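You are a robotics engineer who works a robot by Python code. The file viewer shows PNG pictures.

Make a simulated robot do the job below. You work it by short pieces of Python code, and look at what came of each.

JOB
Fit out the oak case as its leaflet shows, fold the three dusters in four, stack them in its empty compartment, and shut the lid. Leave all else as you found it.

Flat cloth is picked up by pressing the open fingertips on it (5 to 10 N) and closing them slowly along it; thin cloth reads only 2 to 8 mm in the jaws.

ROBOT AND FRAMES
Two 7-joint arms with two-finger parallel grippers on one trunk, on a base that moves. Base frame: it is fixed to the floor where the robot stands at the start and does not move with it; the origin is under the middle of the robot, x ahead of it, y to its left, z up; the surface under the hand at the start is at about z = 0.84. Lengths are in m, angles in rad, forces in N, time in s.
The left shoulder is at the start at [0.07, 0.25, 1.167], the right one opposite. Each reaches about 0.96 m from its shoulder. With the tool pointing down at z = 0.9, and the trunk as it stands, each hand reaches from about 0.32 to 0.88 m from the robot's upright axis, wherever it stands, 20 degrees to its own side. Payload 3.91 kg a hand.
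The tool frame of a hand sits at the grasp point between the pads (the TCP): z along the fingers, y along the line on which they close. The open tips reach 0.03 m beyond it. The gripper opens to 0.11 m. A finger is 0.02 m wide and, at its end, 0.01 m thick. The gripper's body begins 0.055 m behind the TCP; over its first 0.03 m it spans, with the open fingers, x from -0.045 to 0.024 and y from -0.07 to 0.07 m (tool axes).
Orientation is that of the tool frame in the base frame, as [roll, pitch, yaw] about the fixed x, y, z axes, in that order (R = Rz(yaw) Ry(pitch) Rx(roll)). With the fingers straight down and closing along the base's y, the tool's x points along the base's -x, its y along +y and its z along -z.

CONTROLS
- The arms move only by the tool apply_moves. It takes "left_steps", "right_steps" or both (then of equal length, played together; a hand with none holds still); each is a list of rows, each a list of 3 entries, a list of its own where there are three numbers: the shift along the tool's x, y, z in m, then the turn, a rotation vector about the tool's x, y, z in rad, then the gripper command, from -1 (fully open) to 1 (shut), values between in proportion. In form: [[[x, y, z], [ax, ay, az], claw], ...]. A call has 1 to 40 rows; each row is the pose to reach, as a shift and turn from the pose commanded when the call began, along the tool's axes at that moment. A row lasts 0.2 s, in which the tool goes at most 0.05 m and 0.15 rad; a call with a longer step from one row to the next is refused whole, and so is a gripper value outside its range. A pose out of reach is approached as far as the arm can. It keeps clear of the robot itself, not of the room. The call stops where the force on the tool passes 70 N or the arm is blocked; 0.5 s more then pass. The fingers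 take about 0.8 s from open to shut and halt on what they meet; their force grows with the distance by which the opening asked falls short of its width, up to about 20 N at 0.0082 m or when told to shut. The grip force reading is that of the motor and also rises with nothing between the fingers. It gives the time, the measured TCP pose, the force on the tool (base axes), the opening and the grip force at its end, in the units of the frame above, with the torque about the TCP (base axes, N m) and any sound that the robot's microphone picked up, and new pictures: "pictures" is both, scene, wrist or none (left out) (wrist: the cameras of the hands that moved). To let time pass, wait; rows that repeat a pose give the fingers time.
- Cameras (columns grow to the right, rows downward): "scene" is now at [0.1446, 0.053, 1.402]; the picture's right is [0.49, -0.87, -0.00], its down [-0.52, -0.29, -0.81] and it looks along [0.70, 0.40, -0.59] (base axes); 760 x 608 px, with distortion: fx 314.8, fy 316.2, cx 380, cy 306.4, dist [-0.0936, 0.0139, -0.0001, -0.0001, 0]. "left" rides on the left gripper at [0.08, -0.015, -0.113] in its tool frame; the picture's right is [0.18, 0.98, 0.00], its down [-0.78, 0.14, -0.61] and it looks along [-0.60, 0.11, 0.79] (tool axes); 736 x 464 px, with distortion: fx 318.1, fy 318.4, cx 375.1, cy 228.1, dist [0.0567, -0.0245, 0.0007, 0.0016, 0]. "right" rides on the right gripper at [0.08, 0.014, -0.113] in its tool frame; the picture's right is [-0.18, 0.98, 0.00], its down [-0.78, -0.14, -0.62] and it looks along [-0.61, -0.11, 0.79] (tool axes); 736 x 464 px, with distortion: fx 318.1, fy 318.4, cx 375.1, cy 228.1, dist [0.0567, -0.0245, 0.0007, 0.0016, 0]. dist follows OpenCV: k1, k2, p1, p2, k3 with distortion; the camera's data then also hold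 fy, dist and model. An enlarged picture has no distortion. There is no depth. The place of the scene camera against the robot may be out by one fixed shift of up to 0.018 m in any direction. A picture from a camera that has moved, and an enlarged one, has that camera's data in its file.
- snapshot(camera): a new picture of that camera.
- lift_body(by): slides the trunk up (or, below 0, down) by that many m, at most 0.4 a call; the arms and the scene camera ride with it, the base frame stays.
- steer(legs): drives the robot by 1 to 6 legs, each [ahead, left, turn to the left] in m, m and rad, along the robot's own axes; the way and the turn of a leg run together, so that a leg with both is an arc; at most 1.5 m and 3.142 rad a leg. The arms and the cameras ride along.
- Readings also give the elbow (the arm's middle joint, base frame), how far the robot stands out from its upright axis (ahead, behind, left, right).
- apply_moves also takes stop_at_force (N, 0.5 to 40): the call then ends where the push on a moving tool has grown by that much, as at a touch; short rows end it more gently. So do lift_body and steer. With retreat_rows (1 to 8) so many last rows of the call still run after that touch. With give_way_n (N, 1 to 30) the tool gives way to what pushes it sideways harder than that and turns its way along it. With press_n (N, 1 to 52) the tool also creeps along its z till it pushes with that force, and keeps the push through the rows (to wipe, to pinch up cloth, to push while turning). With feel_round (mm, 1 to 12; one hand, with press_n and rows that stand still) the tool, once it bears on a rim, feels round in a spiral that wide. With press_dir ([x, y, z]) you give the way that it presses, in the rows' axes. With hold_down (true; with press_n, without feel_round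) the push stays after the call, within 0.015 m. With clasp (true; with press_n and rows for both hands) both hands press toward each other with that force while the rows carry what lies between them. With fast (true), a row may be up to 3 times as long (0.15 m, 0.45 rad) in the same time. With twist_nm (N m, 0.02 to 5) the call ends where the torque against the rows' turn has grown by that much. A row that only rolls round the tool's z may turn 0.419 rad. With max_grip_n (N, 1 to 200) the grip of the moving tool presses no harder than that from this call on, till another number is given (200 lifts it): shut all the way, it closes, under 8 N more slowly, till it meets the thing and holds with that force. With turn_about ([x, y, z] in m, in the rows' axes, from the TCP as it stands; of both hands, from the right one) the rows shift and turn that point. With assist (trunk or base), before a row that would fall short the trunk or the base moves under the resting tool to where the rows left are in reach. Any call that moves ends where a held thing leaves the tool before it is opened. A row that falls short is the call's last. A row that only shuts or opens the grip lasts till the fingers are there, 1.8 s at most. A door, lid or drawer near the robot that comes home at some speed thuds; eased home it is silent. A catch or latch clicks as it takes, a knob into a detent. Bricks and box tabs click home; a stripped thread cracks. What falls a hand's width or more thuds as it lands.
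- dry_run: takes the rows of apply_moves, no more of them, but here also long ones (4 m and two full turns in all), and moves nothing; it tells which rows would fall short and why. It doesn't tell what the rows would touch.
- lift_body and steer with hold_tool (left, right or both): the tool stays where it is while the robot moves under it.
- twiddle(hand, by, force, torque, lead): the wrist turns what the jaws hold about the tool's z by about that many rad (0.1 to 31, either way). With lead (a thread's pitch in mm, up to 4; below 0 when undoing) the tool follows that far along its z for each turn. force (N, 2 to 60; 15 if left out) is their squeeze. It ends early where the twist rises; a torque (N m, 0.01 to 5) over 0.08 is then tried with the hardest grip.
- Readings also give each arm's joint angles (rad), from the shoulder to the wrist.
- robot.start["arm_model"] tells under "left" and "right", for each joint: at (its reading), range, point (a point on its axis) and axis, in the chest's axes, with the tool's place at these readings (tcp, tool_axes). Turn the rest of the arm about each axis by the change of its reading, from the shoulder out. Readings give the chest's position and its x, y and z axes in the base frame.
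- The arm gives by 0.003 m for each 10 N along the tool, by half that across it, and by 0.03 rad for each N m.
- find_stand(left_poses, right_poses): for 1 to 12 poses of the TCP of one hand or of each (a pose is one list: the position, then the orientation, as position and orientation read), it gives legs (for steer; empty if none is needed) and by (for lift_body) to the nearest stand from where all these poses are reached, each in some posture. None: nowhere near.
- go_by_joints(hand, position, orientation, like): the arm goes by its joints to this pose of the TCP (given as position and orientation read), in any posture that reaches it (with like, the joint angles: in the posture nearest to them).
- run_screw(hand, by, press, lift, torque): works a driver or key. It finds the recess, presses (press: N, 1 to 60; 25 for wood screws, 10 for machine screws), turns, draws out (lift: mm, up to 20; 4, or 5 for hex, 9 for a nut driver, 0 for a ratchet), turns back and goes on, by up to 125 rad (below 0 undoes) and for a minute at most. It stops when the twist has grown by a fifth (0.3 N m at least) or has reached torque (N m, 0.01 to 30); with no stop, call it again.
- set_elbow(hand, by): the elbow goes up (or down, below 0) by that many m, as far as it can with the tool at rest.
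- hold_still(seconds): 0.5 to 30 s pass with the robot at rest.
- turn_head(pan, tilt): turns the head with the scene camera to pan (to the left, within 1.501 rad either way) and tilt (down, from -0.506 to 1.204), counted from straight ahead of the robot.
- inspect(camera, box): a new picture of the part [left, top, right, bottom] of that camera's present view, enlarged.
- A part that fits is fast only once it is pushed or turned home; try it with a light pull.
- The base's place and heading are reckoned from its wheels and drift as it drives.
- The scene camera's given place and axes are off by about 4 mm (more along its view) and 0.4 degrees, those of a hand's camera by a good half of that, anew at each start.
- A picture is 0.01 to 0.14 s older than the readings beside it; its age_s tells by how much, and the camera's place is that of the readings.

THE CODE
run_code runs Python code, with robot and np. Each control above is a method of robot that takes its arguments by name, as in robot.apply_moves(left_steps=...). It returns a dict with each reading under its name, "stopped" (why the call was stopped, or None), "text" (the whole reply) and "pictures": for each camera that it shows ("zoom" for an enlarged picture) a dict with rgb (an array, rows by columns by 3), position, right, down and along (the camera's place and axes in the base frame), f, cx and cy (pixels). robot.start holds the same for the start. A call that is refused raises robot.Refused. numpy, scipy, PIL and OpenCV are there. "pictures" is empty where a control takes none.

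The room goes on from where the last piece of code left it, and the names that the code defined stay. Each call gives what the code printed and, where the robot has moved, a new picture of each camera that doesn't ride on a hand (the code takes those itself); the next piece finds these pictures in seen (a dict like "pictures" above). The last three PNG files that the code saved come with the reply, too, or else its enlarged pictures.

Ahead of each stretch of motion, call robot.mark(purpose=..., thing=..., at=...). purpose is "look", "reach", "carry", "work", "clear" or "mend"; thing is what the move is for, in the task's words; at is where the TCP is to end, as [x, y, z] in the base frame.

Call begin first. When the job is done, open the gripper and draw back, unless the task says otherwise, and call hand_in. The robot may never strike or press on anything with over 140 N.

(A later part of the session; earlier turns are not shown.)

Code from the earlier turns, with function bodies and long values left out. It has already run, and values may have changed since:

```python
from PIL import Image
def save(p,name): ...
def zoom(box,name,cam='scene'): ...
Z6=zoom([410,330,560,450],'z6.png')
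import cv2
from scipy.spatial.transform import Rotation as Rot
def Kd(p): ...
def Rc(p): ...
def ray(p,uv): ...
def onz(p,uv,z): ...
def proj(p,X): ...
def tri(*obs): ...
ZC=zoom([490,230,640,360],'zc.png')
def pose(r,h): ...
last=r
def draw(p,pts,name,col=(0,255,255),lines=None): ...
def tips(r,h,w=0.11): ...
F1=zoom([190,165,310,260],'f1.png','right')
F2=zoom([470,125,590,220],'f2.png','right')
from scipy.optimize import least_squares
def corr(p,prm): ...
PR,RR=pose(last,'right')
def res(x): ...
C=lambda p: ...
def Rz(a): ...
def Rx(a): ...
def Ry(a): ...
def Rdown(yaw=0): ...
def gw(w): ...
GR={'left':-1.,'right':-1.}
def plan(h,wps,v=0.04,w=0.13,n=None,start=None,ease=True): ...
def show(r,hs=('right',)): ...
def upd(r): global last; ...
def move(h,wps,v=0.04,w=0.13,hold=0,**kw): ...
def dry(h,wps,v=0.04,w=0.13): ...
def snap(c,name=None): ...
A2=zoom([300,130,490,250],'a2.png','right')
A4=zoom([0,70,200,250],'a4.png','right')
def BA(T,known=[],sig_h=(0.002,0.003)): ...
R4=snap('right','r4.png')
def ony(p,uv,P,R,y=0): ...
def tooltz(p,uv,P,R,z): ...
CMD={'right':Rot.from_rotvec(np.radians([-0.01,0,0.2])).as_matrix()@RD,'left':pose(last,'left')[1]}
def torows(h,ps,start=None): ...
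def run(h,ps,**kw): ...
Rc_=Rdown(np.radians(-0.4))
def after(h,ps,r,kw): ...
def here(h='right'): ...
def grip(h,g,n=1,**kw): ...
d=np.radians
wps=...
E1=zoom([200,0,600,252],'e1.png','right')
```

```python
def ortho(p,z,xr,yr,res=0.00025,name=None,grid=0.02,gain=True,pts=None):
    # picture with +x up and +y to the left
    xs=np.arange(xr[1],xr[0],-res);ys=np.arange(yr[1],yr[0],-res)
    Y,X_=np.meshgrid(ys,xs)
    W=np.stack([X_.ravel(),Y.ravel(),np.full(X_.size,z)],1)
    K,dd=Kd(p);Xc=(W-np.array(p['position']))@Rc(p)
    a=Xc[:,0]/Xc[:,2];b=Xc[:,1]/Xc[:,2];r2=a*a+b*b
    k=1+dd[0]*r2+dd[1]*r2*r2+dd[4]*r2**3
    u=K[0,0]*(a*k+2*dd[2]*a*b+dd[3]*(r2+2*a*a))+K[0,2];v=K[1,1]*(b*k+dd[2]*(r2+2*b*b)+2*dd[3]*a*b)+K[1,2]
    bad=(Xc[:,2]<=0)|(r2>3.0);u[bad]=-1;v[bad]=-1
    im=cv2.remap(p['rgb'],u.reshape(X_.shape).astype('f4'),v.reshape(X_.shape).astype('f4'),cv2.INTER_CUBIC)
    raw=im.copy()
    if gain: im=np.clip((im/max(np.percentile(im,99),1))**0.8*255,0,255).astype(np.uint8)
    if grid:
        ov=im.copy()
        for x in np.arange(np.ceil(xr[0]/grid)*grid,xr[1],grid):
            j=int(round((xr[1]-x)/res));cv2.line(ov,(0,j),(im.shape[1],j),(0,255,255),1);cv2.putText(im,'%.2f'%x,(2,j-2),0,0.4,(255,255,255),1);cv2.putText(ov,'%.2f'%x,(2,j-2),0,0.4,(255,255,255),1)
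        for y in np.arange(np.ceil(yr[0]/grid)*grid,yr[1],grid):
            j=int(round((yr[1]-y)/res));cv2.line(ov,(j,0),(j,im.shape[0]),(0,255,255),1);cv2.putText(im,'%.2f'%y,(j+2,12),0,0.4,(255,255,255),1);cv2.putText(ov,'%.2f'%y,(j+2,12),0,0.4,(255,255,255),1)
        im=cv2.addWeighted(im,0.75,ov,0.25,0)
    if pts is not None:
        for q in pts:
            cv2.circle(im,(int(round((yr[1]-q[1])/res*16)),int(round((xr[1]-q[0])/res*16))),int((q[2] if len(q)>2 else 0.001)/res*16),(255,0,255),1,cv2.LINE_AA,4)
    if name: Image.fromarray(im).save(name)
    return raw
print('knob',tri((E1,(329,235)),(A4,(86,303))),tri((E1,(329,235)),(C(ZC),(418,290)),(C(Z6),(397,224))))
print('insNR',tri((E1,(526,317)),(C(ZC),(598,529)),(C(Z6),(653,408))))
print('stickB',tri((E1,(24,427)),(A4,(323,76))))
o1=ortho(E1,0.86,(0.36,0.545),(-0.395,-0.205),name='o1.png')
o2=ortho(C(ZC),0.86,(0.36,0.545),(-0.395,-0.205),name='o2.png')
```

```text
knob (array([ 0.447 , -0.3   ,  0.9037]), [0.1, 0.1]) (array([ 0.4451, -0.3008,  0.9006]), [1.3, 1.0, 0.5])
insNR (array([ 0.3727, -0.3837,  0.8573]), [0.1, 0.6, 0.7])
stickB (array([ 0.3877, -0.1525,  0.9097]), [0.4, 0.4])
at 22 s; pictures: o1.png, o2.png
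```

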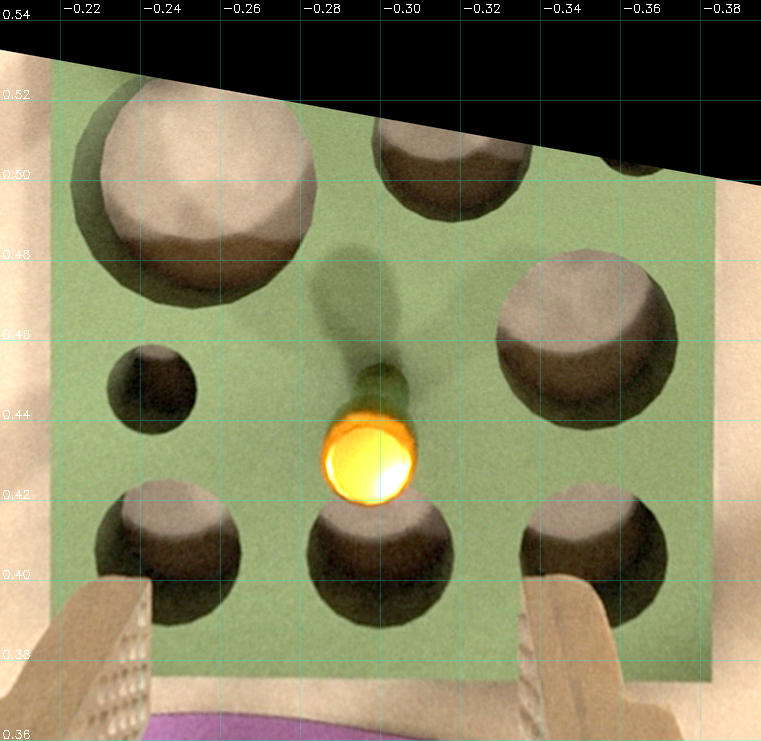

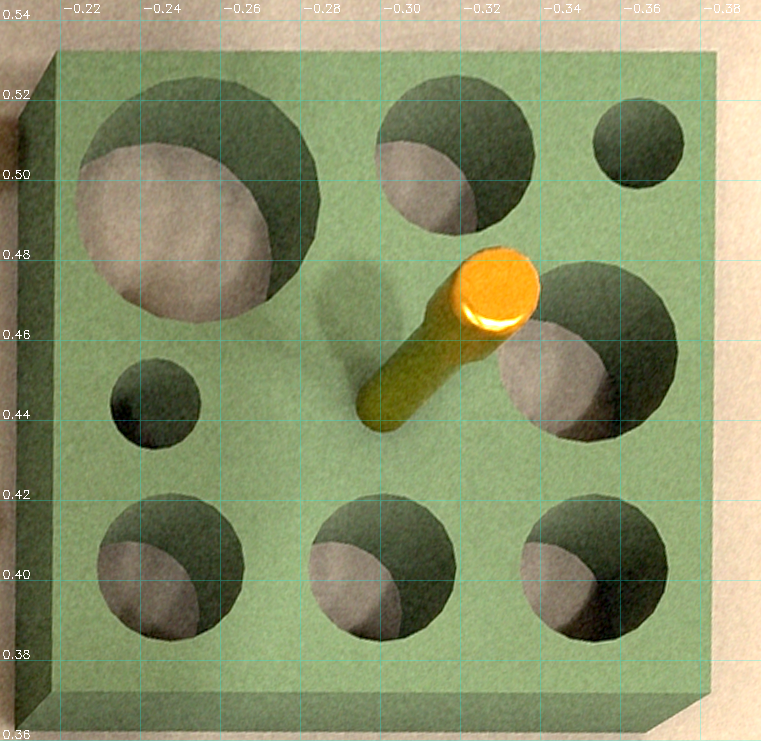

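```python
# insert model (its frame as it will lie in the case: +x to the back, +y to the left), origin at its middle
def ins(u,v): 
    p=np.array([(372-v)*0.00025,(384-u)*0.00025]); a=np.radians(0.3)
    p=np.array([[np.cos(a),-np.sin(a)],[np.sin(a),np.cos(a)]])@p
    return -p
HOLE={'tin':(ins(198.5,200),0.061),'orange':(ins(455.5,155),0.040),'stickF':(ins(638.5,143),0.0228),'white':(ins(588,351.5),0.045),'stickR':(ins(155.5,403.5),0.0228),'blue':(ins(170.5,567),0.0368),'red':(ins(382.5,567.5),0.0368),'yellow':(ins(594,567.5),0.0368),'knob':(ins(382,405),0.013)}
for k,v in HOLE.items(): print(k,v)
Ri=Rdown(d(-180.2))
robot.mark(purpose='reach',thing='insert',at=[0.4475,-0.3003,0.898])
r=move('right',[((0.4475,-0.3003,0.94),Ri,gw(0.042)),((0.4475,-0.3003,0.898),Ri,gw(0.04))],v=0.03)
R8=snap('right','r8.png')
E2=zoom([290,110,470,224],'e2.png','right')
```

```text
tin (array([-0.0428, -0.0466]), 0.061)
orange (array([-0.0543,  0.0176]), 0.04)
stickF (array([-0.0576,  0.0633]), 0.0228)
white (array([-0.0054,  0.051 ]), 0.045)
stickR (array([ 0.0082, -0.0571]), 0.0228)
blue (array([ 0.049 , -0.0531]), 0.0368)
red (array([ 0.0489, -0.0001]), 0.0368)
yellow (array([0.0486, 0.0528]), 0.0368)
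knob (array([ 0.0083, -0.0005]), 0.013)
right t 23.1 P [ 0.447  -0.3002  0.8978] rotv(deg,vs down) [ -0.    -0.14 179.71] F [-0.4, -0.6, 0.1] T [0.09, -0.05, -0.01] w 0.0403 gf 0.1
   q [1.471, 1.162, -1.684, 2.204, -1.726, 1.428, 1.059] elbow [0.246, -0.609, 1.1439]
    ["right joints allow a turn about the tool's z of: [1.92, -4.014]"]
at 23 s; pictures: scene, r8.png, e2.png
```

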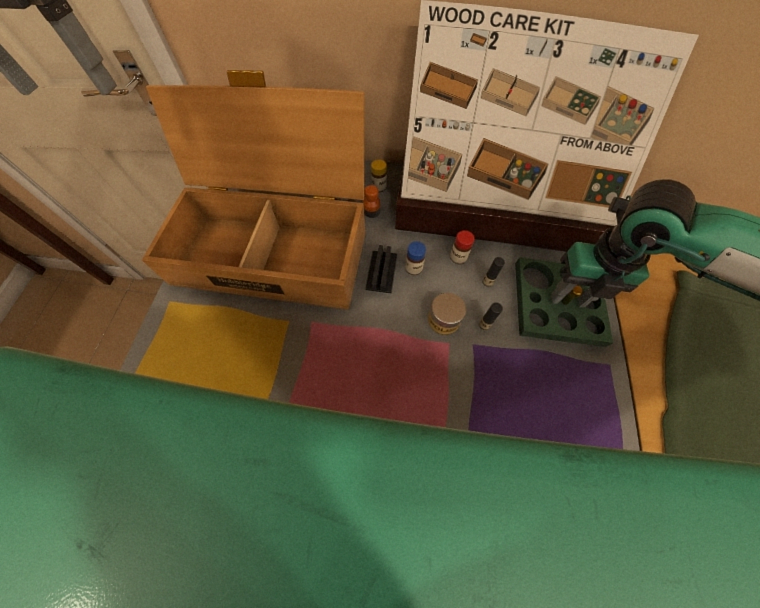

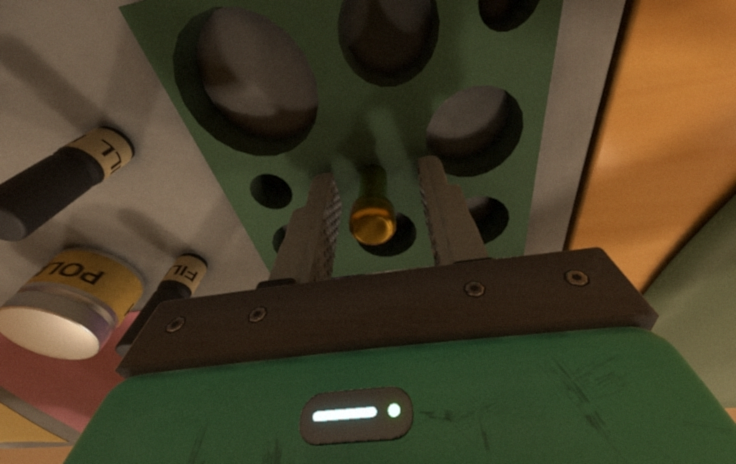

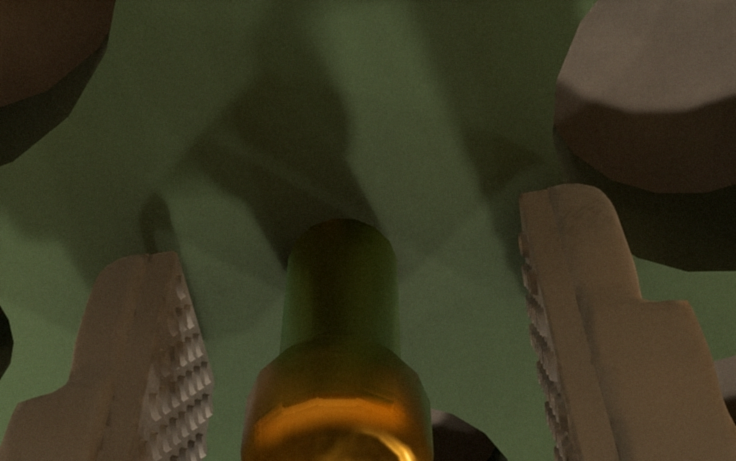

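```python
grip('right',1.)
R9=snap('right')
robot.mark(purpose='carry',thing='insert',at=[0.482,0.192,0.908])
wps=[((0.447,-0.3002,0.95),Ri,1.),((0.443,-0.29,1.005),Rdown(d(-165)),1.),((0.43,-0.15,1.03),Rdown(d(-90)),1.),((0.44,0.05,1.03),Rdown(d(-25)),1.),((0.47,0.17,1.02),Rdown(d(-3)),1.),((0.48,0.192,1.0),Rdown(d(0)),1.)]
r=move('right',wps,v=0.035,w=0.13,hold=1)
R10=snap('right','r10.png')
```

```text
right t 23.7 P [ 0.4469 -0.3001  0.8981] rotv(deg,vs down) [ -0.    -0.14 179.71] F [-0.6, -0.5, 0.1] T [0.08, -0.08, -0.01] w 0.019 gf 19.8
   q [1.473, 1.162, -1.682, 2.204, -1.724, 1.429, 1.059] elbow [0.246, -0.609, 1.1439]
    ["right joints allow a turn about the tool's z of: [1.92, -4.014]"]
right t 30.4 P [0.4804 0.192  1.001 ] rotv(deg,vs down) [ 0.21 -0.   -0.09] F [0.1, 0.2, -2.1] T [-0.03, 0.01, -0.01] w 0.019 gf 19.5
   q [1.609, -0.122, -1.532, 1.47, -1.539, 1.602, -1.546] elbow [0.4639, -0.181, 1.1791]
    ["right joints allow a turn about the tool's z of: [4.538, -1.396]"]
at 30 s; pictures: scene, r10.png
```

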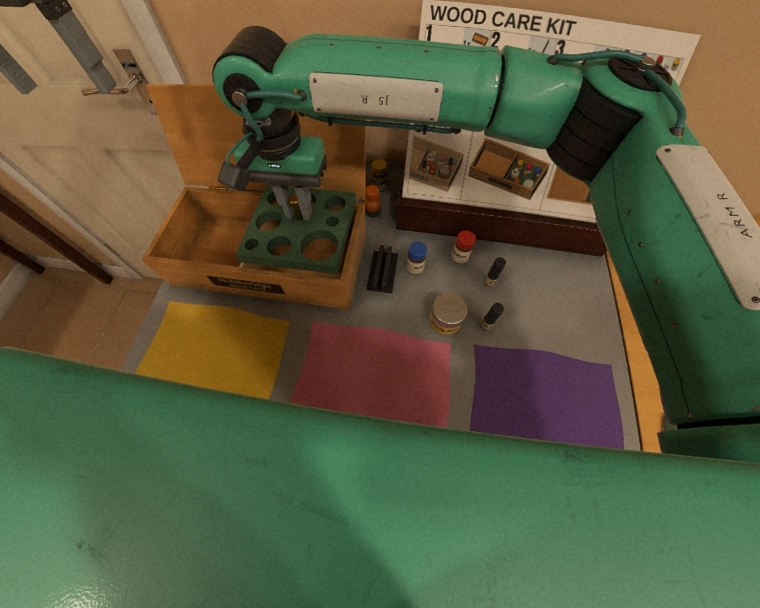

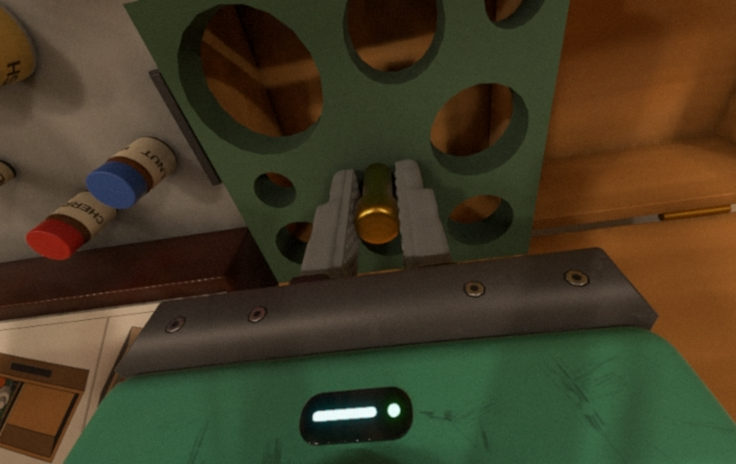

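```python
from scipy.ndimage import map_coordinates, gaussian_filter
G1=zoom([210,170,380,306],'g1.png')
G2=zoom([100,0,590,290],'g2.png','right')
P,R=pose(last,'right')
def inspts(c,yaw):
    M=Rz(yaw)[:2,:2]
    o=[list(c+M@v[0])+[v[1]/2] for v in HOLE.values()]
    o+=[list(c+M@np.array([sx*0.08,sy*0.0825]))+[0.001] for sx in(-1,1) for sy in np.linspace(-1,1,9)]
    o+=[list(c+M@np.array([sx*0.08,sy*0.0825]))+[0.001] for sy in(-1,1) for sx in np.linspace(-1,1,9)]
    return o
zt=P[2]-0.038
_=ortho(G2,zt,(0.38,0.565),(0.10,0.29),name='o1.png',pts=inspts(P[:2]+np.array([-0.0083,0.0005]),0))
```

```text
at 30 s; pictures: g1.png, g2.png, o1.png
```

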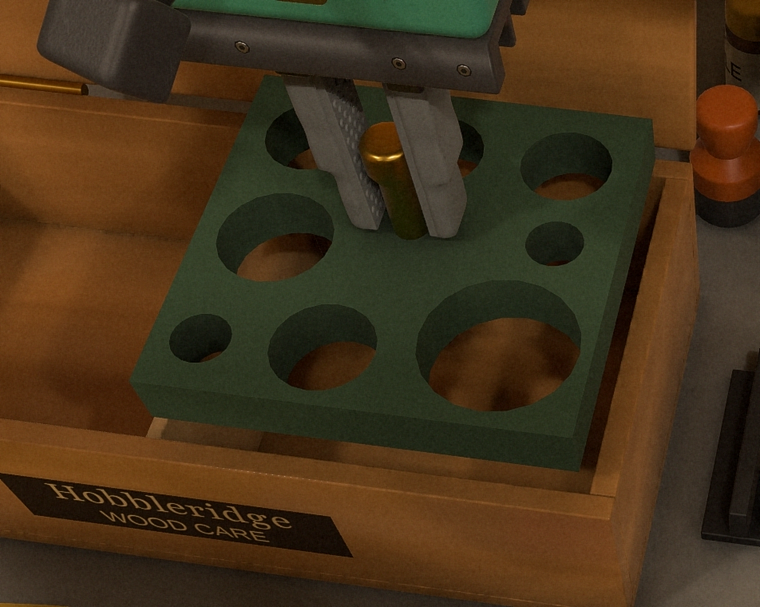

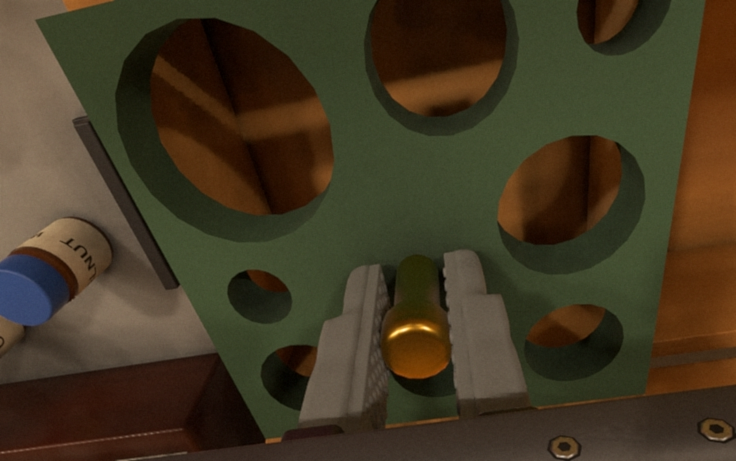

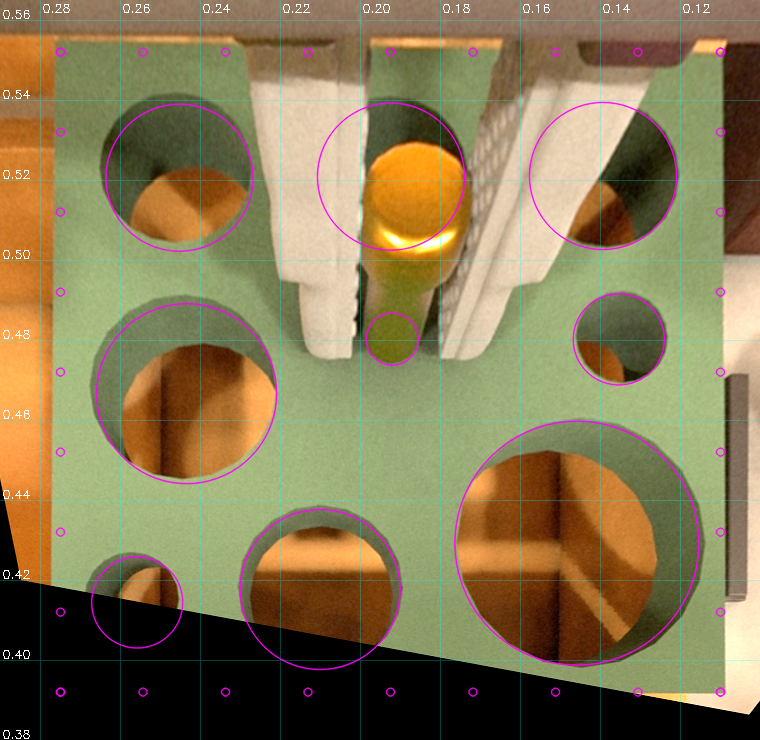

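```python
G3=zoom([520,150,736,286],'g3.png','right')
g=C(G1)
for z in (0.928,):
    print('rim FRin',onz(g,(591,493),z),'FRout',onz(g,(612,519),z),'BRout',onz(g,(691,164),z),'BRin',onz(g,(664,176),z),'front in',onz(g,(0,421),z),onz(g,(300,456),z))
print('div near top',onz(g,(155,437),0.922))
for z in (0.963,0.966):
    print(z,'ins NL',onz(g,(131,380),z),'NR',onz(g,(576,437),z),'FR',onz(g,(653,119),z),'FL',onz(g,(260,76),z))
    print(z-0.02,'ins NLb',onz(g,(154,415),z-0.021),'NRb',onz(g,(580,470),z-0.021))
_=ortho(G3,0.928,(0.50,0.60),(0.24,0.42),name='o1.png')
```

```text
rim FRin [0.3888 0.1077 0.928 ] FRout [0.3787 0.0976 0.928 ] BRout [0.5601 0.0981 0.928 ] BRin [0.5514 0.1085 0.928 ] front in [0.3876 0.342  0.928 ] [0.3889 0.2217 0.928 ]
div near top [0.3928 0.2835 0.922 ]
0.963 ins NL [0.3911 0.275  0.963 ] NR [0.3902 0.1096 0.963 ] FR [0.5477 0.1103 0.963 ] FL [0.548  0.2767 0.963 ]
0.943 ins NLb [0.3904 0.2748 0.942 ] NRb [0.3897 0.1105 0.942 ]
0.966 ins NL [0.3892 0.273  0.966 ] NR [0.3883 0.1088 0.966 ] FR [0.5446 0.1095 0.966 ] FL [0.5449 0.2747 0.966 ]
0.946 ins NLb [0.3886 0.2729 0.945 ] NRb [0.3878 0.1097 0.945 ]
at 30 s; pictures: g3.png, o1.png
```

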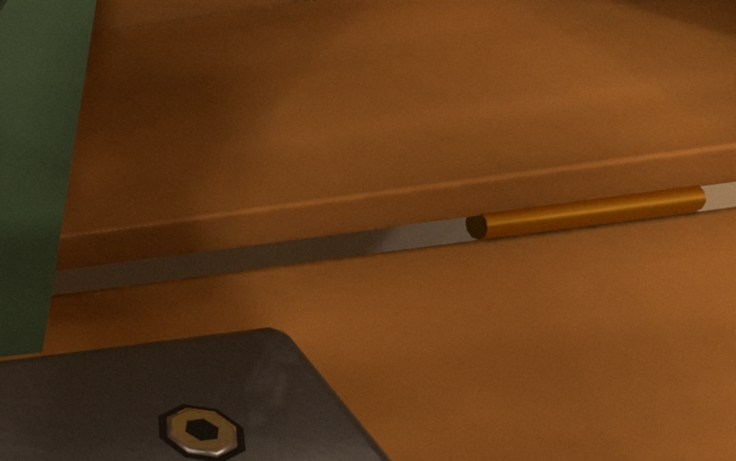

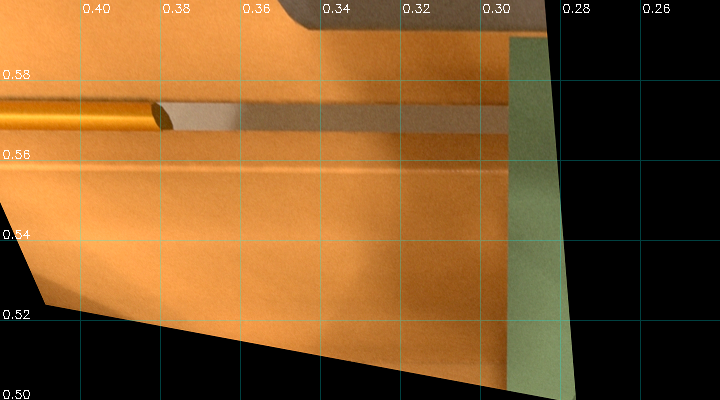

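```python
Rk=Rdown(d(-0.15))
r=move('right',[((0.4828,0.1922,0.995),Rk,1.),((0.4828,0.1922,0.90),Rk,1.)],v=0.012,stop_at_force=5)
R11=snap('right','r11.png')
G4=zoom([230,180,380,300],'g4.png')
```

```text
right t 33.0 P [0.4816 0.1918 0.958 ] rotv(deg,vs down) [ 0.21  0.11 -0.09] F [-2.4, 0.2, -1.5] T [0.02, 0.05, 0.02] w 0.019 gf 19.6
   q [1.553, -0.122, -1.587, 1.466, -1.588, 1.55, -1.552] elbow [0.465, -0.1821, 1.1557]
STOPPED stopped in row 6 (right hand): the force on the tool changed by as much as was asked; the commanded pose now lies on the row's line, as far along as the tool got
    ["right joints allow a turn about the tool's z of: [4.538, -1.396]", "stopped in row 6 (right hand): the force on the tool changed by as much as was asked; the commanded pose now lies on the row's line, as far along as the tool got"]
at 33 s; pictures: scene, r11.png, g4.png
```

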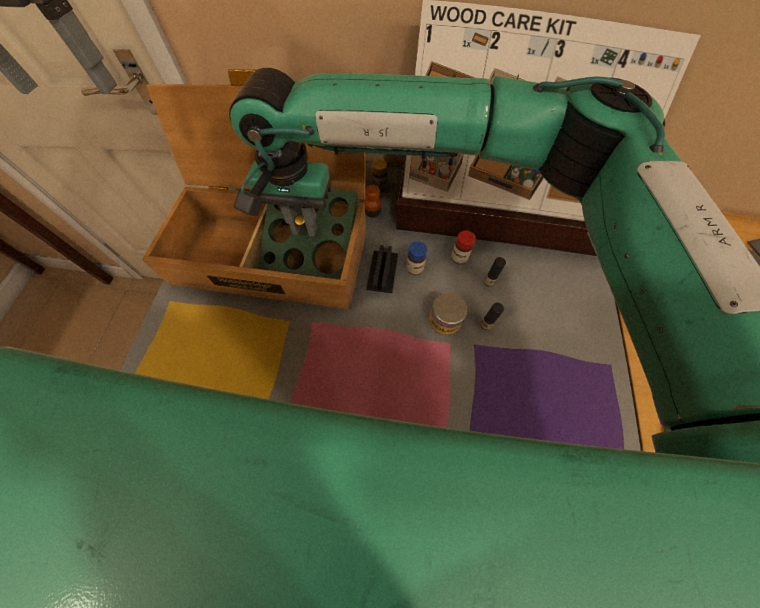

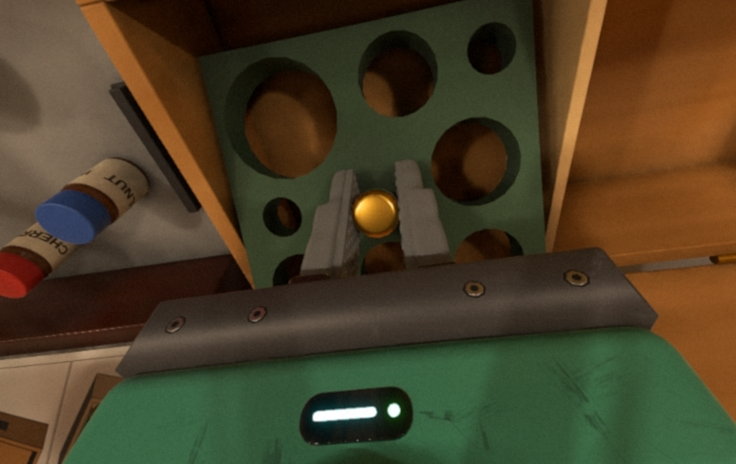

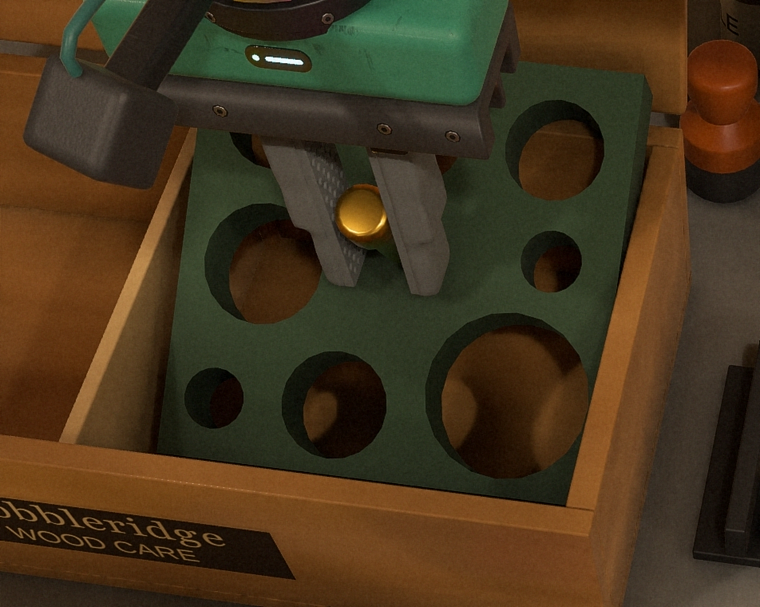

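```python
H1=zoom([170,0,610,277],'h1.png','right')
def insmodel(Lx=0.160,Ly=0.165):
    pts=[];nrm=[]
    for k,(c,D) in HOLE.items():
        if k=='knob': continue
        for a in np.arange(0,2*np.pi,2*np.pi/36):
            n=np.array([np.cos(a),np.sin(a),0]);pts.append(np.r_[c,0]+n*D/2);nrm.append(n)
    for s in(-1,1):
        for t in np.linspace(-.95,.95,24):
            pts.append([s*Lx/2,t*Ly/2,0]);nrm.append([s,0,0])
            pts.append([t*Lx/2,s*Ly/2,0]);nrm.append([0,s,0])
    return np.array(pts,float),np.array(nrm,float)
MP,MN=insmodel()
def posefit(obs,x0):
    def res(x):
        R=Rot.from_rotvec(x[3:6]).as_matrix();o=[]
        for p,m,uv in obs:
            o+=list(proj(p,x[:3]+R@np.array([m[0],m[1],m[2] if len(m)>2 else 0]))[0]-uv)
        return np.array(o)
    s=least_squares(res,x0);return s.x,np.sqrt(np.mean(s.fun**2))
H=lambda k:HOLE[k][0]
x,e=posefit([(R11,H('tin'),(281,117)),(R11,H('orange'),(398,74)),(R11,H('stickF'),(492,48)),(R11,H('white'),(476,161)),(R11,H('stickR'),(282,216)),(R11,(-.08,-.0825),(199,56))],[0.49,0.19,0.92,0,-0.4,0])
print(x[:3],np.degrees(x[3:]),e)
g=C(G4)
x2,e=posefit([(g,H('tin'),(509,395)),(g,H('orange'),(334,405)),(g,H('stickF'),(214,398)),(g,H('white'),(266,263)),(g,H('stickR'),(551,262)),(g,H('blue'),(555,150)),(g,(.08,-.0825),(643,75))],[0.49,0.19,0.92,0,-0.4,0])
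print(x2[:3],np.degrees(x2[3:]),e)
for xx in (x,x2):
    R=Rot.from_rotvec(xx[3:]).as_matrix()
    print([ (xx[:3]+R@np.array(m)).round(4) for m in [(-.08,0,0),(-.08,0,-.02),(.08,0,0),(.08,0,-.02),(0.0083,0,0.04)]])
draw(H1,x[:3]+MP@Rot.from_rotvec(x[3:]).as_matrix().T,'h1.png')
```

```text
[0.4884 0.1927 0.9226] [ -0.6863 -28.8083  -0.72  ] 0.7240024717696795
[0.491  0.1939 0.9143] [  0.7445 -28.3088   0.1301] 0.9879762894624641
[array([0.4183, 0.1934, 0.884 ]), array([0.428 , 0.1931, 0.8665]), array([0.5585, 0.192 , 0.9611]), array([0.5681, 0.1917, 0.9436]), array([0.4764, 0.1932, 0.9616])]
[array([0.4206, 0.194 , 0.8764]), array([0.4301, 0.1943, 0.8588]), array([0.5615, 0.1939, 0.9522]), array([0.5709, 0.1941, 0.9346]), array([0.4794, 0.1934, 0.9534])]
at 33 s; pictures: h1.png
```

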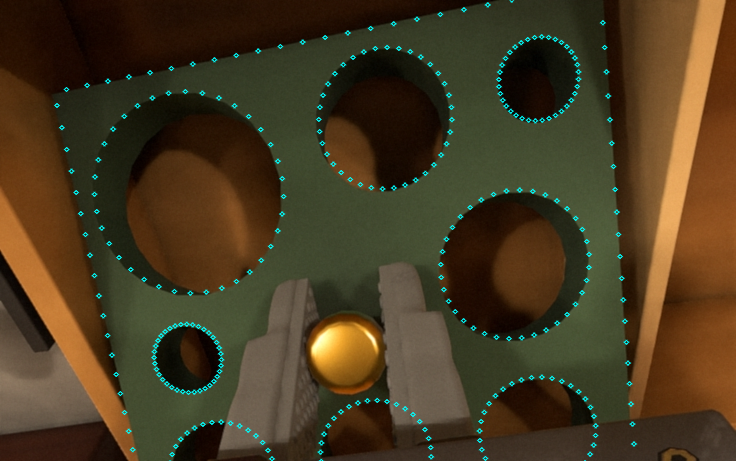

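```python
for k in HOLE: HOLE[k]=(HOLE[k][0]*0.982,HOLE[k][1]*0.982)
MP,MN=insmodel(0.157,0.162)
robot.mark(purpose='mend',thing='insert',at=[0.480,0.192,0.908])
r=move('right',[((0.470,0.192,0.959),Rk,1.),((0.459,0.192,0.955),Rk,1.),((0.457,0.192,0.944),Rk,1.),((0.4645,0.192,0.934),Rk,1.)],v=0.008,stop_at_force=10)
R12=snap('right','r12.png')
G5=zoom([230,180,380,300],'g5.png')
```

```text
right t 35.3 P [0.466  0.1916 0.9358] rotv(deg,vs down) [ 0.21 -0.   -0.21] F [2.0, -0.6, 1.4] T [-0.01, 0.03, 0.02] w 0.019 gf 19.8
   q [1.527, -0.122, -1.616, 1.506, -1.616, 1.524, -1.506] elbow [0.464, -0.1821, 1.145]
    ["right joints allow a turn about the tool's z of: [4.538, -1.396]"]
at 35 s; pictures: scene, r12.png, g5.png
```

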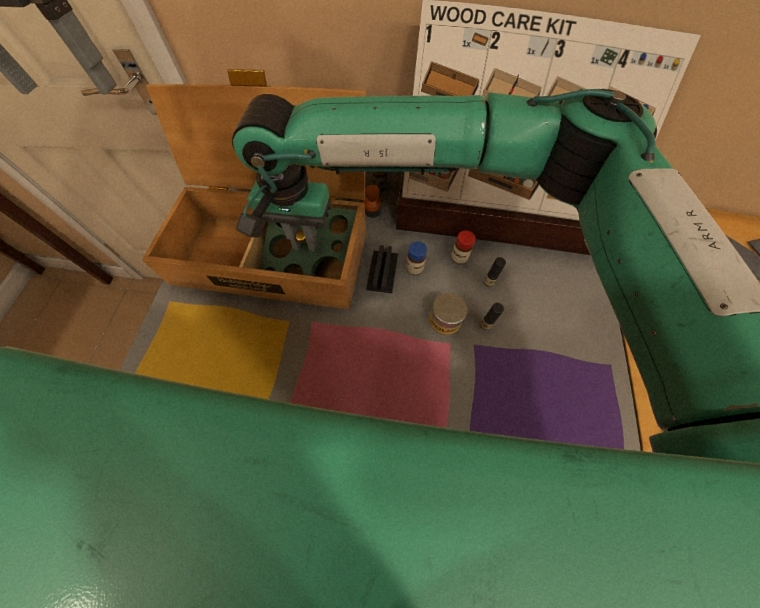

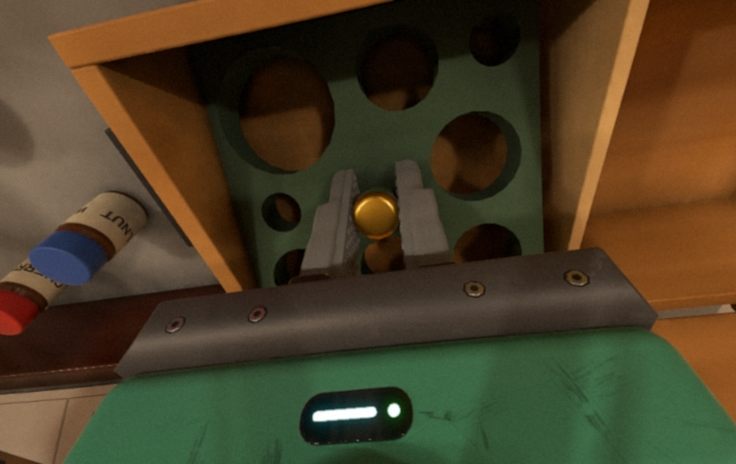

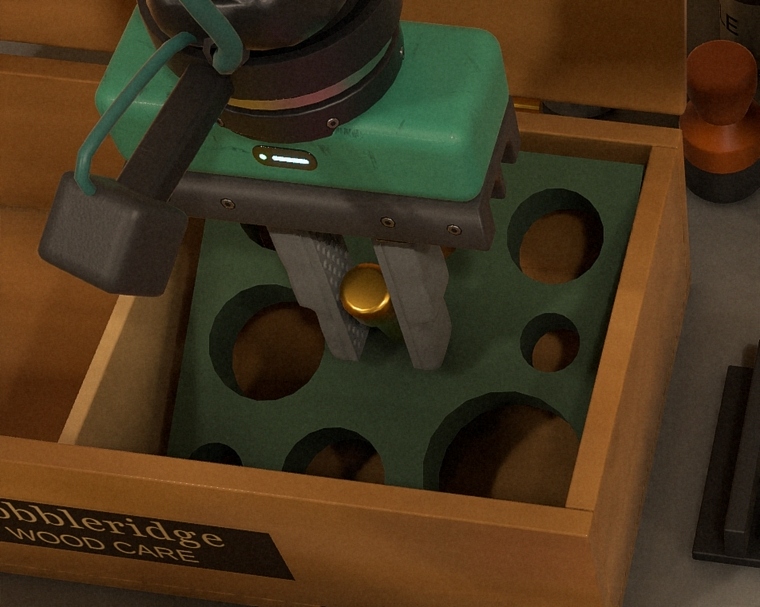

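```python
r=move('right',[((0.4725,0.192,0.9235),Rk,1.),((0.4785,0.192,0.910),Rk,1.),((0.479,0.192,0.903),Rk,1.)],v=0.006,stop_at_force=8)
R13=snap('right','r13.png')
G6=zoom([230,180,380,300],'g6.png')
```

```text
right t 37.6 P [0.4796 0.1922 0.9072] rotv(deg,vs down) [ 0.21 -0.11 -0.21] F [3.4, 0.9, -1.5] T [0.01, -0.03, 0.01] w 0.019 gf 19.8
   q [1.491, -0.126, -1.651, 1.461, -1.648, 1.487, -1.546] elbow [0.463, -0.18, 1.1302]
STOPPED stopped in row 7 (right hand): the force on the tool changed by as much as was asked; the commanded pose now lies on the row's line, as far along as the tool got
    ["right joints allow a turn about the tool's z of: [4.538, -1.396]", "stopped in row 7 (right hand): the force on the tool changed by as much as was asked; the commanded pose now lies on the row's line, as far along as the tool got"]
at 38 s; pictures: scene, r13.png, g6.png
```

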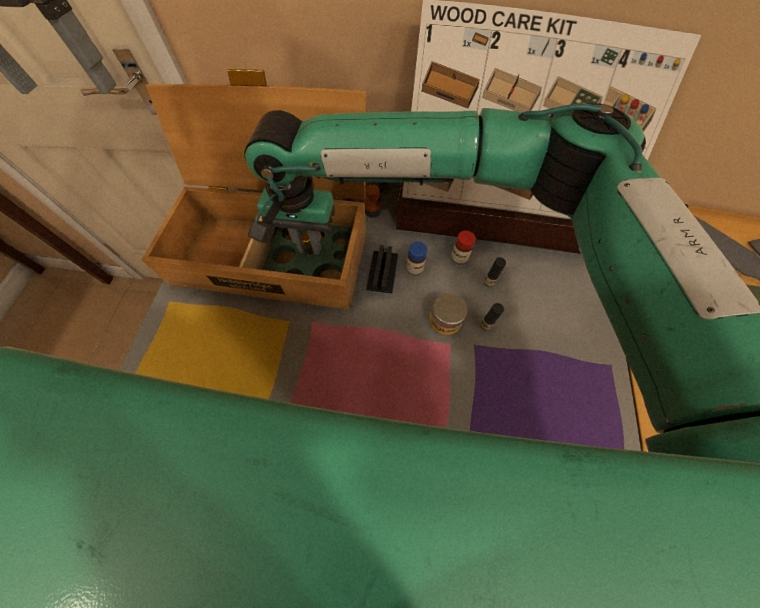

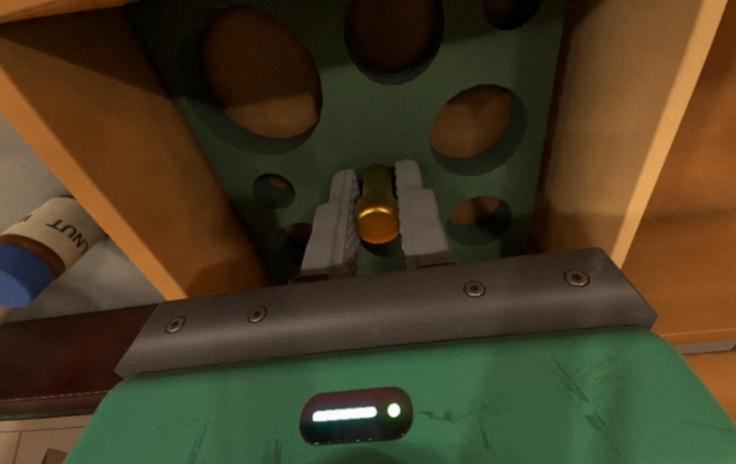

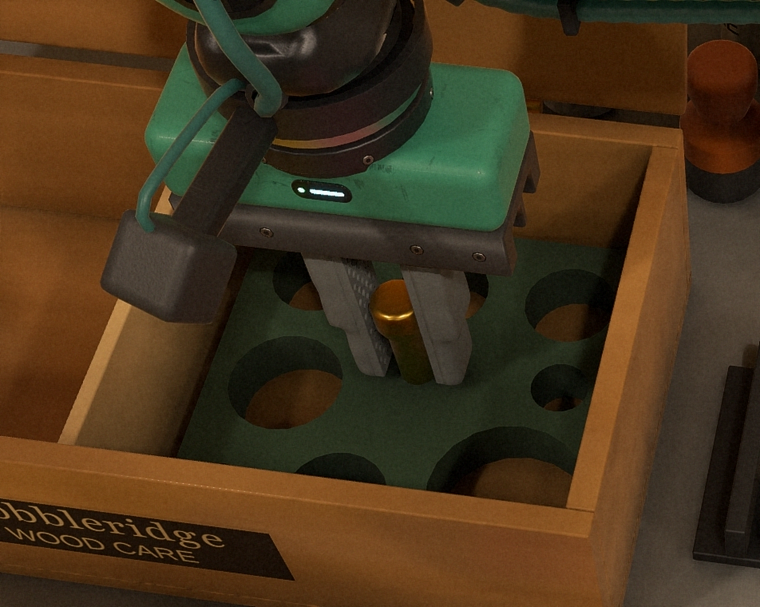

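```python
def toolx(p,uv,P,R,x):
    o,v=ray(p,uv); o=R.T@(o-P); v=R.T@v; return o+v*(x-o[0])/v[0]
for p,uvs in [(F1,[(439,90),(408,94),(345,125),(278,243),(206,273),(85,461)]),(F2,[(192,100),(228,93),(320,115),(392,215),(475,220),(690,461)])]:
    print([toolx(p,uv,PR,RR,0.01).round(4) for uv in uvs])
INS_TCP=here().copy()
robot.mark(purpose='clear',thing='insert',at=[0.4796,0.1922,0.98])
grip('right',gw(0.04))
r=move('right',[((0.478,0.192,0.96),Rk,gw(0.04)),((0.462,0.175,1.0),Rk,gw(0.045))],v=0.04)
R14=snap('right','r14.png')
I1=zoom([220,0,620,252],'i1.png','right')
```

```text
[array([ 0.01  , -0.0554,  0.0267]), array([ 0.01  , -0.0589,  0.027 ]), array([ 0.01  , -0.0644,  0.0224]), array([ 0.01  , -0.0638,  0.0014]), array([ 0.01  , -0.0696, -0.0018]), array([ 0.01  , -0.0695, -0.0264])]
[array([0.01  , 0.0561, 0.0264]), array([0.01  , 0.0595, 0.0266]), array([0.01  , 0.0655, 0.0192]), array([0.01  , 0.0647, 0.0001]), array([ 0.01  ,  0.07  , -0.0026]), array([ 0.01  ,  0.0698, -0.0348])]
right t 38.3 P [0.478  0.1924 0.9072] rotv(deg,vs down) [ 0.09 -0.11 -0.09] F [0.5, 0.0, 0.1] T [0.0, 0.07, 0.0] w 0.04 gf 0.1
   q [1.491, -0.127, -1.651, 1.463, -1.648, 1.487, -1.545] elbow [0.463, -0.18, 1.1302]
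    ["right joints allow a turn about the tool's z of: [4.538, -1.396]"]
right t 39.5 P [0.462  0.1748 0.9999] rotv(deg,vs down) [ 0.21 -0.11 -0.21] F [0.3, 0.1, -0.2] T [-0.03, 0.03, 0.0] w 0.045 gf 0.1
   q [1.611, -0.079, -1.538, 1.569, -1.536, 1.595, -1.491] elbow [0.467, -0.1989, 1.1799]
    ["right joints allow a turn about the tool's z of: [4.538, -1.396]"]
at 39 s; pictures: scene, r14.png, i1.png
```

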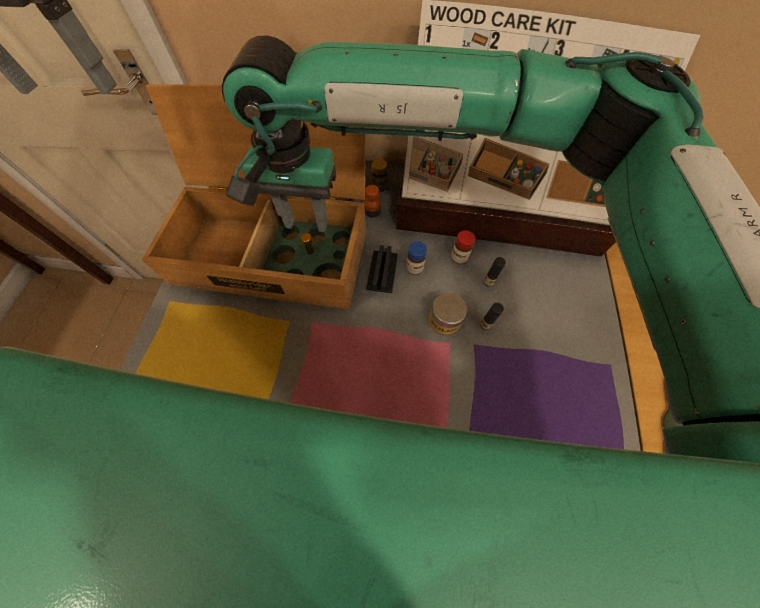

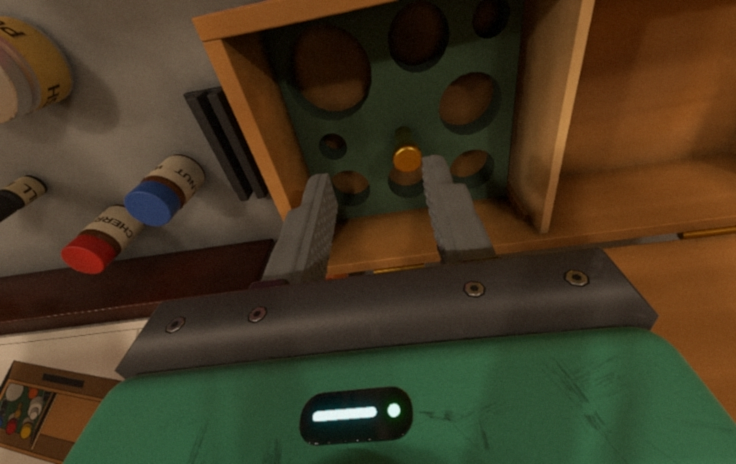

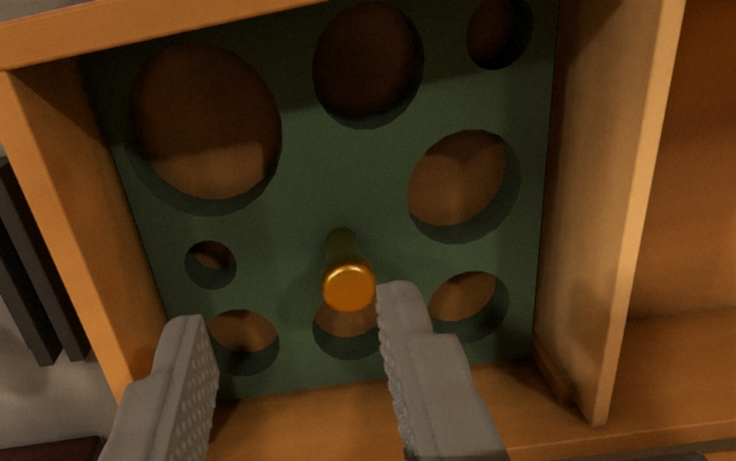

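```python
def feat(p,s=0.8):
    im=p['rgb'].astype(float)
    return np.stack([gaussian_filter(np.log(im[...,c]+8),s) for c in range(3)],-1)
def findedges(p,F,W,Wn,rng=5,thr=0.02):
    a=proj(p,W); t3=np.cross(Wn[1],Wn[0]) if False else None
    b=proj(p,W+Wn*1e-4)-a   # Wn: tangents
    b/=np.linalg.norm(b,axis=1)[:,None]; n=np.stack([-b[:,1],b[:,0]],1)
    ss=np.arange(-rng-1,rng+1.01,0.5)
    out=[]
    Hh,Ww=F.shape[:2]
    for i in range(len(W)):
        if not(rng+3<a[i,0]<Ww-rng-3 and rng+3<a[i,1]<Hh-rng-3): continue
        pr=0
        for tt in(-1.5,0,1.5):
            q=a[i]+np.outer(ss,n[i])+tt*b[i]
            pr=pr+np.stack([map_coordinates(F[...,c],[q[:,1],q[:,0]],order=1) for c in range(3)],1)/3
        gq=np.linalg.norm(pr[2:]-pr[:-2],axis=1);s2=ss[1:-1]
        j=np.argmax(gq)
        if j==0 or j==len(gq)-1 or gq[j]<thr: continue
        den=gq[j-1]-2*gq[j]+gq[j+1]; off=0.5*(gq[j-1]-gq[j+1])/den if den<0 else 0
        out.append((i,a[i]+n[i]*(s2[j]+0.5*off),n[i]))
    return out
def holepts():
    pts=[];tan=[]
    for k,(c,D) in HOLE.items():
        if k=='knob': continue
        for a in np.arange(0,2*np.pi,2*np.pi/48):
            n=np.array([np.cos(a),np.sin(a),0]);pts.append(np.r_[c,0]+n*D/2);tan.append([-n[1],n[0],0])
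    return np.array(pts),np.array(tan)
def fitins(views,x0,free=(0,1,2,3,4),name=None):
    # x: cx,cy,z,yaw,scale
    HP,HT=holepts(); x=np.array(x0,float); Fs=[feat(p) for p in views]; free=list(free)
    Wf=lambda x:x[:3]+x[4]*HP@Rz(x[3]).T
    for rng in (7,4,2.5,2):
        E=[findedges(p,F,Wf(x),HT@Rz(x[3]).T,rng) for p,F in zip(views,Fs)]
        def res(z):
            xx=x.copy();xx[free]=z;W=Wf(xx);o=[]
            for p,e in zip(views,E):
                idx=[i for i,_,_ in e];a=proj(p,W[idx]);o+=list(np.sum((a-np.array([q for _,q,_ in e]))*np.array([n for _,_,n in e]),1))
            return np.array(o)
        s=least_squares(res,x[free],loss='cauchy',f_scale=0.5,x_scale=0.001);x[free]=s.x
    print('fit',x[:3],'yaw',np.degrees(x[3]).round(2),'scale',x[4].round(4),'med',np.median(np.abs(s.fun)).round(2),len(s.fun))
    if name: draw(views[-1],Wf(x)[::2],name)
    return x
xa=fitins([I1],[0.4725,0.1935,0.873,0,1],free=(0,1,2,3),name='i1.png')
xb=fitins([R13],xa,free=(0,1,2,3),name='i2.png')
xc=fitins([R13,I1],xa)
xd=fitins([E1],[0.4555,-0.3005,0.864,np.pi,1],free=(0,1,2,3))
xe=fitins([R8],xd,free=(0,1,2,3))
xf=fitins([E1,R8],xd)
```

```text
fit [0.4717 0.1931 0.8745] yaw -0.44 scale 1.0 med 0.44 340
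fit [0.4705 0.1925 0.8743] yaw -0.46 scale 1.0 med 0.43 295
fit [0.4731 0.1931 0.8706] yaw -0.44 scale 1.0167 med 0.54 561
fit [ 0.4569 -0.3005  0.8656] yaw 179.6 scale 1.0 med 0.58 298
fit [ 0.4558 -0.3001  0.8649] yaw 179.53 scale 1.0 med 0.53 301
fit [ 0.4576 -0.3005  0.8679] yaw 179.59 scale 0.9824 med 0.69 575
at 39 s; pictures: i1.png, i2.png
```

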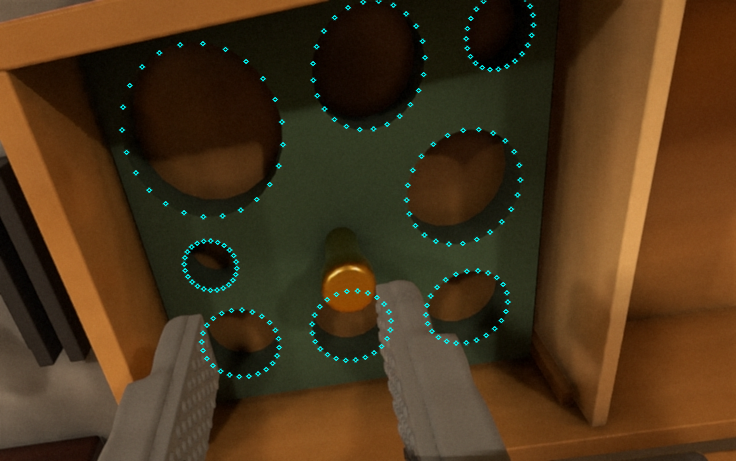

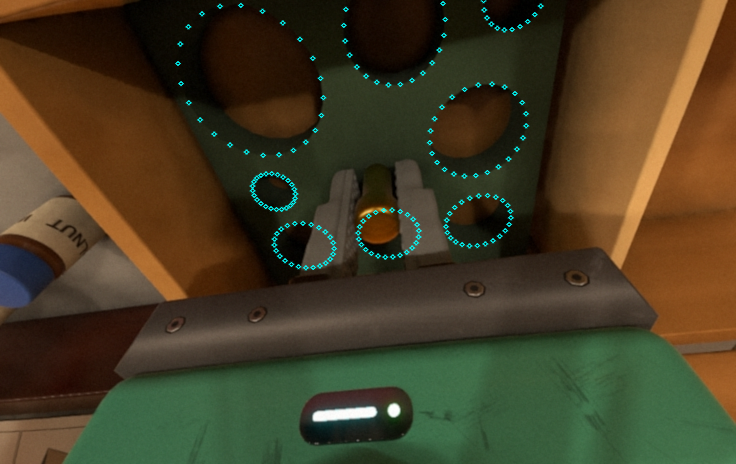

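```python
INS=np.array([0.471,0.1928]);INSZ=0.8745;INSYAW=d(-0.45)
def hole(k): return INS+Rz(INSYAW)[:2,:2]@HOLE[k][0]
for k in HOLE: print(k,hole(k),round(HOLE[k][1],4))
def fitcirc(views,x0,free=(0,1,2,3),name=None,arc=None,rngs=(6,4,2.5,2)):
    A=np.arange(0,2*np.pi,2*np.pi/72) if arc is None else np.linspace(arc[0],arc[1],50)
    U=np.stack([np.cos(A),np.sin(A),0*A],1);Tn=np.stack([-np.sin(A),np.cos(A),0*A],1)
    x=np.array(x0,float);Fs=[feat(p) for p in views];free=list(free)
    Wf=lambda x:x[:3]+x[3]*U
    for rng in rngs:
        E=[findedges(p,F,Wf(x),Tn,rng) for p,F in zip(views,Fs)]
        def res(z):
            xx=x.copy();xx[free]=z;W=Wf(xx);o=[]
            for p,e in zip(views,E):
                if not e: continue
                idx=[i for i,_,_ in e];a=proj(p,W[idx]);o+=list(np.sum((a-np.array([q for _,q,_ in e]))*np.array([n for _,_,n in e]),1))
            return np.array(o)
        s=least_squares(res,x[free],loss='cauchy',f_scale=0.7,x_scale=0.001);x[free]=s.x
    print('circle',x,'med',np.median(np.abs(s.fun)).round(2),len(s.fun))
    if name: draw(views[-1],Wf(x)[::3],name)
    return x
J1=zoom([50,140,230,280],'j1.png','right')
print('blue',tri((R14,(148,205)),(R10,(112,187)),(R12,(62,263)),(R4,(39,226)),(A2,(128,201))))
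print('red',tri((R14,(85,256)),(R10,(50,243)),(A4,(678,402))))
_=ortho(J1,0.905,(0.45,0.58),(-0.14,0.03),name='o1.png')
```

```text
tin [0.4287 0.1474] 0.0599
orange [0.4178 0.2105] 0.0393
stickF [0.4149 0.2554] 0.0224
white [0.4661 0.2429] 0.0442
stickR [0.4786 0.1367] 0.0224
blue [0.5187 0.1403] 0.0361
red [0.519  0.1923] 0.0361
yellow [0.5191 0.2442] 0.0361
knob [0.4791 0.1923] 0.0128
blue (array([ 0.4886, -0.0091,  0.9045]), [0.9, 1.2, 0.3, 2.2, 4.1])
red (array([ 0.5288, -0.0971,  0.9039]), [2.1, 1.5, 3.4])
at 39 s; pictures: j1.png, o1.png
```

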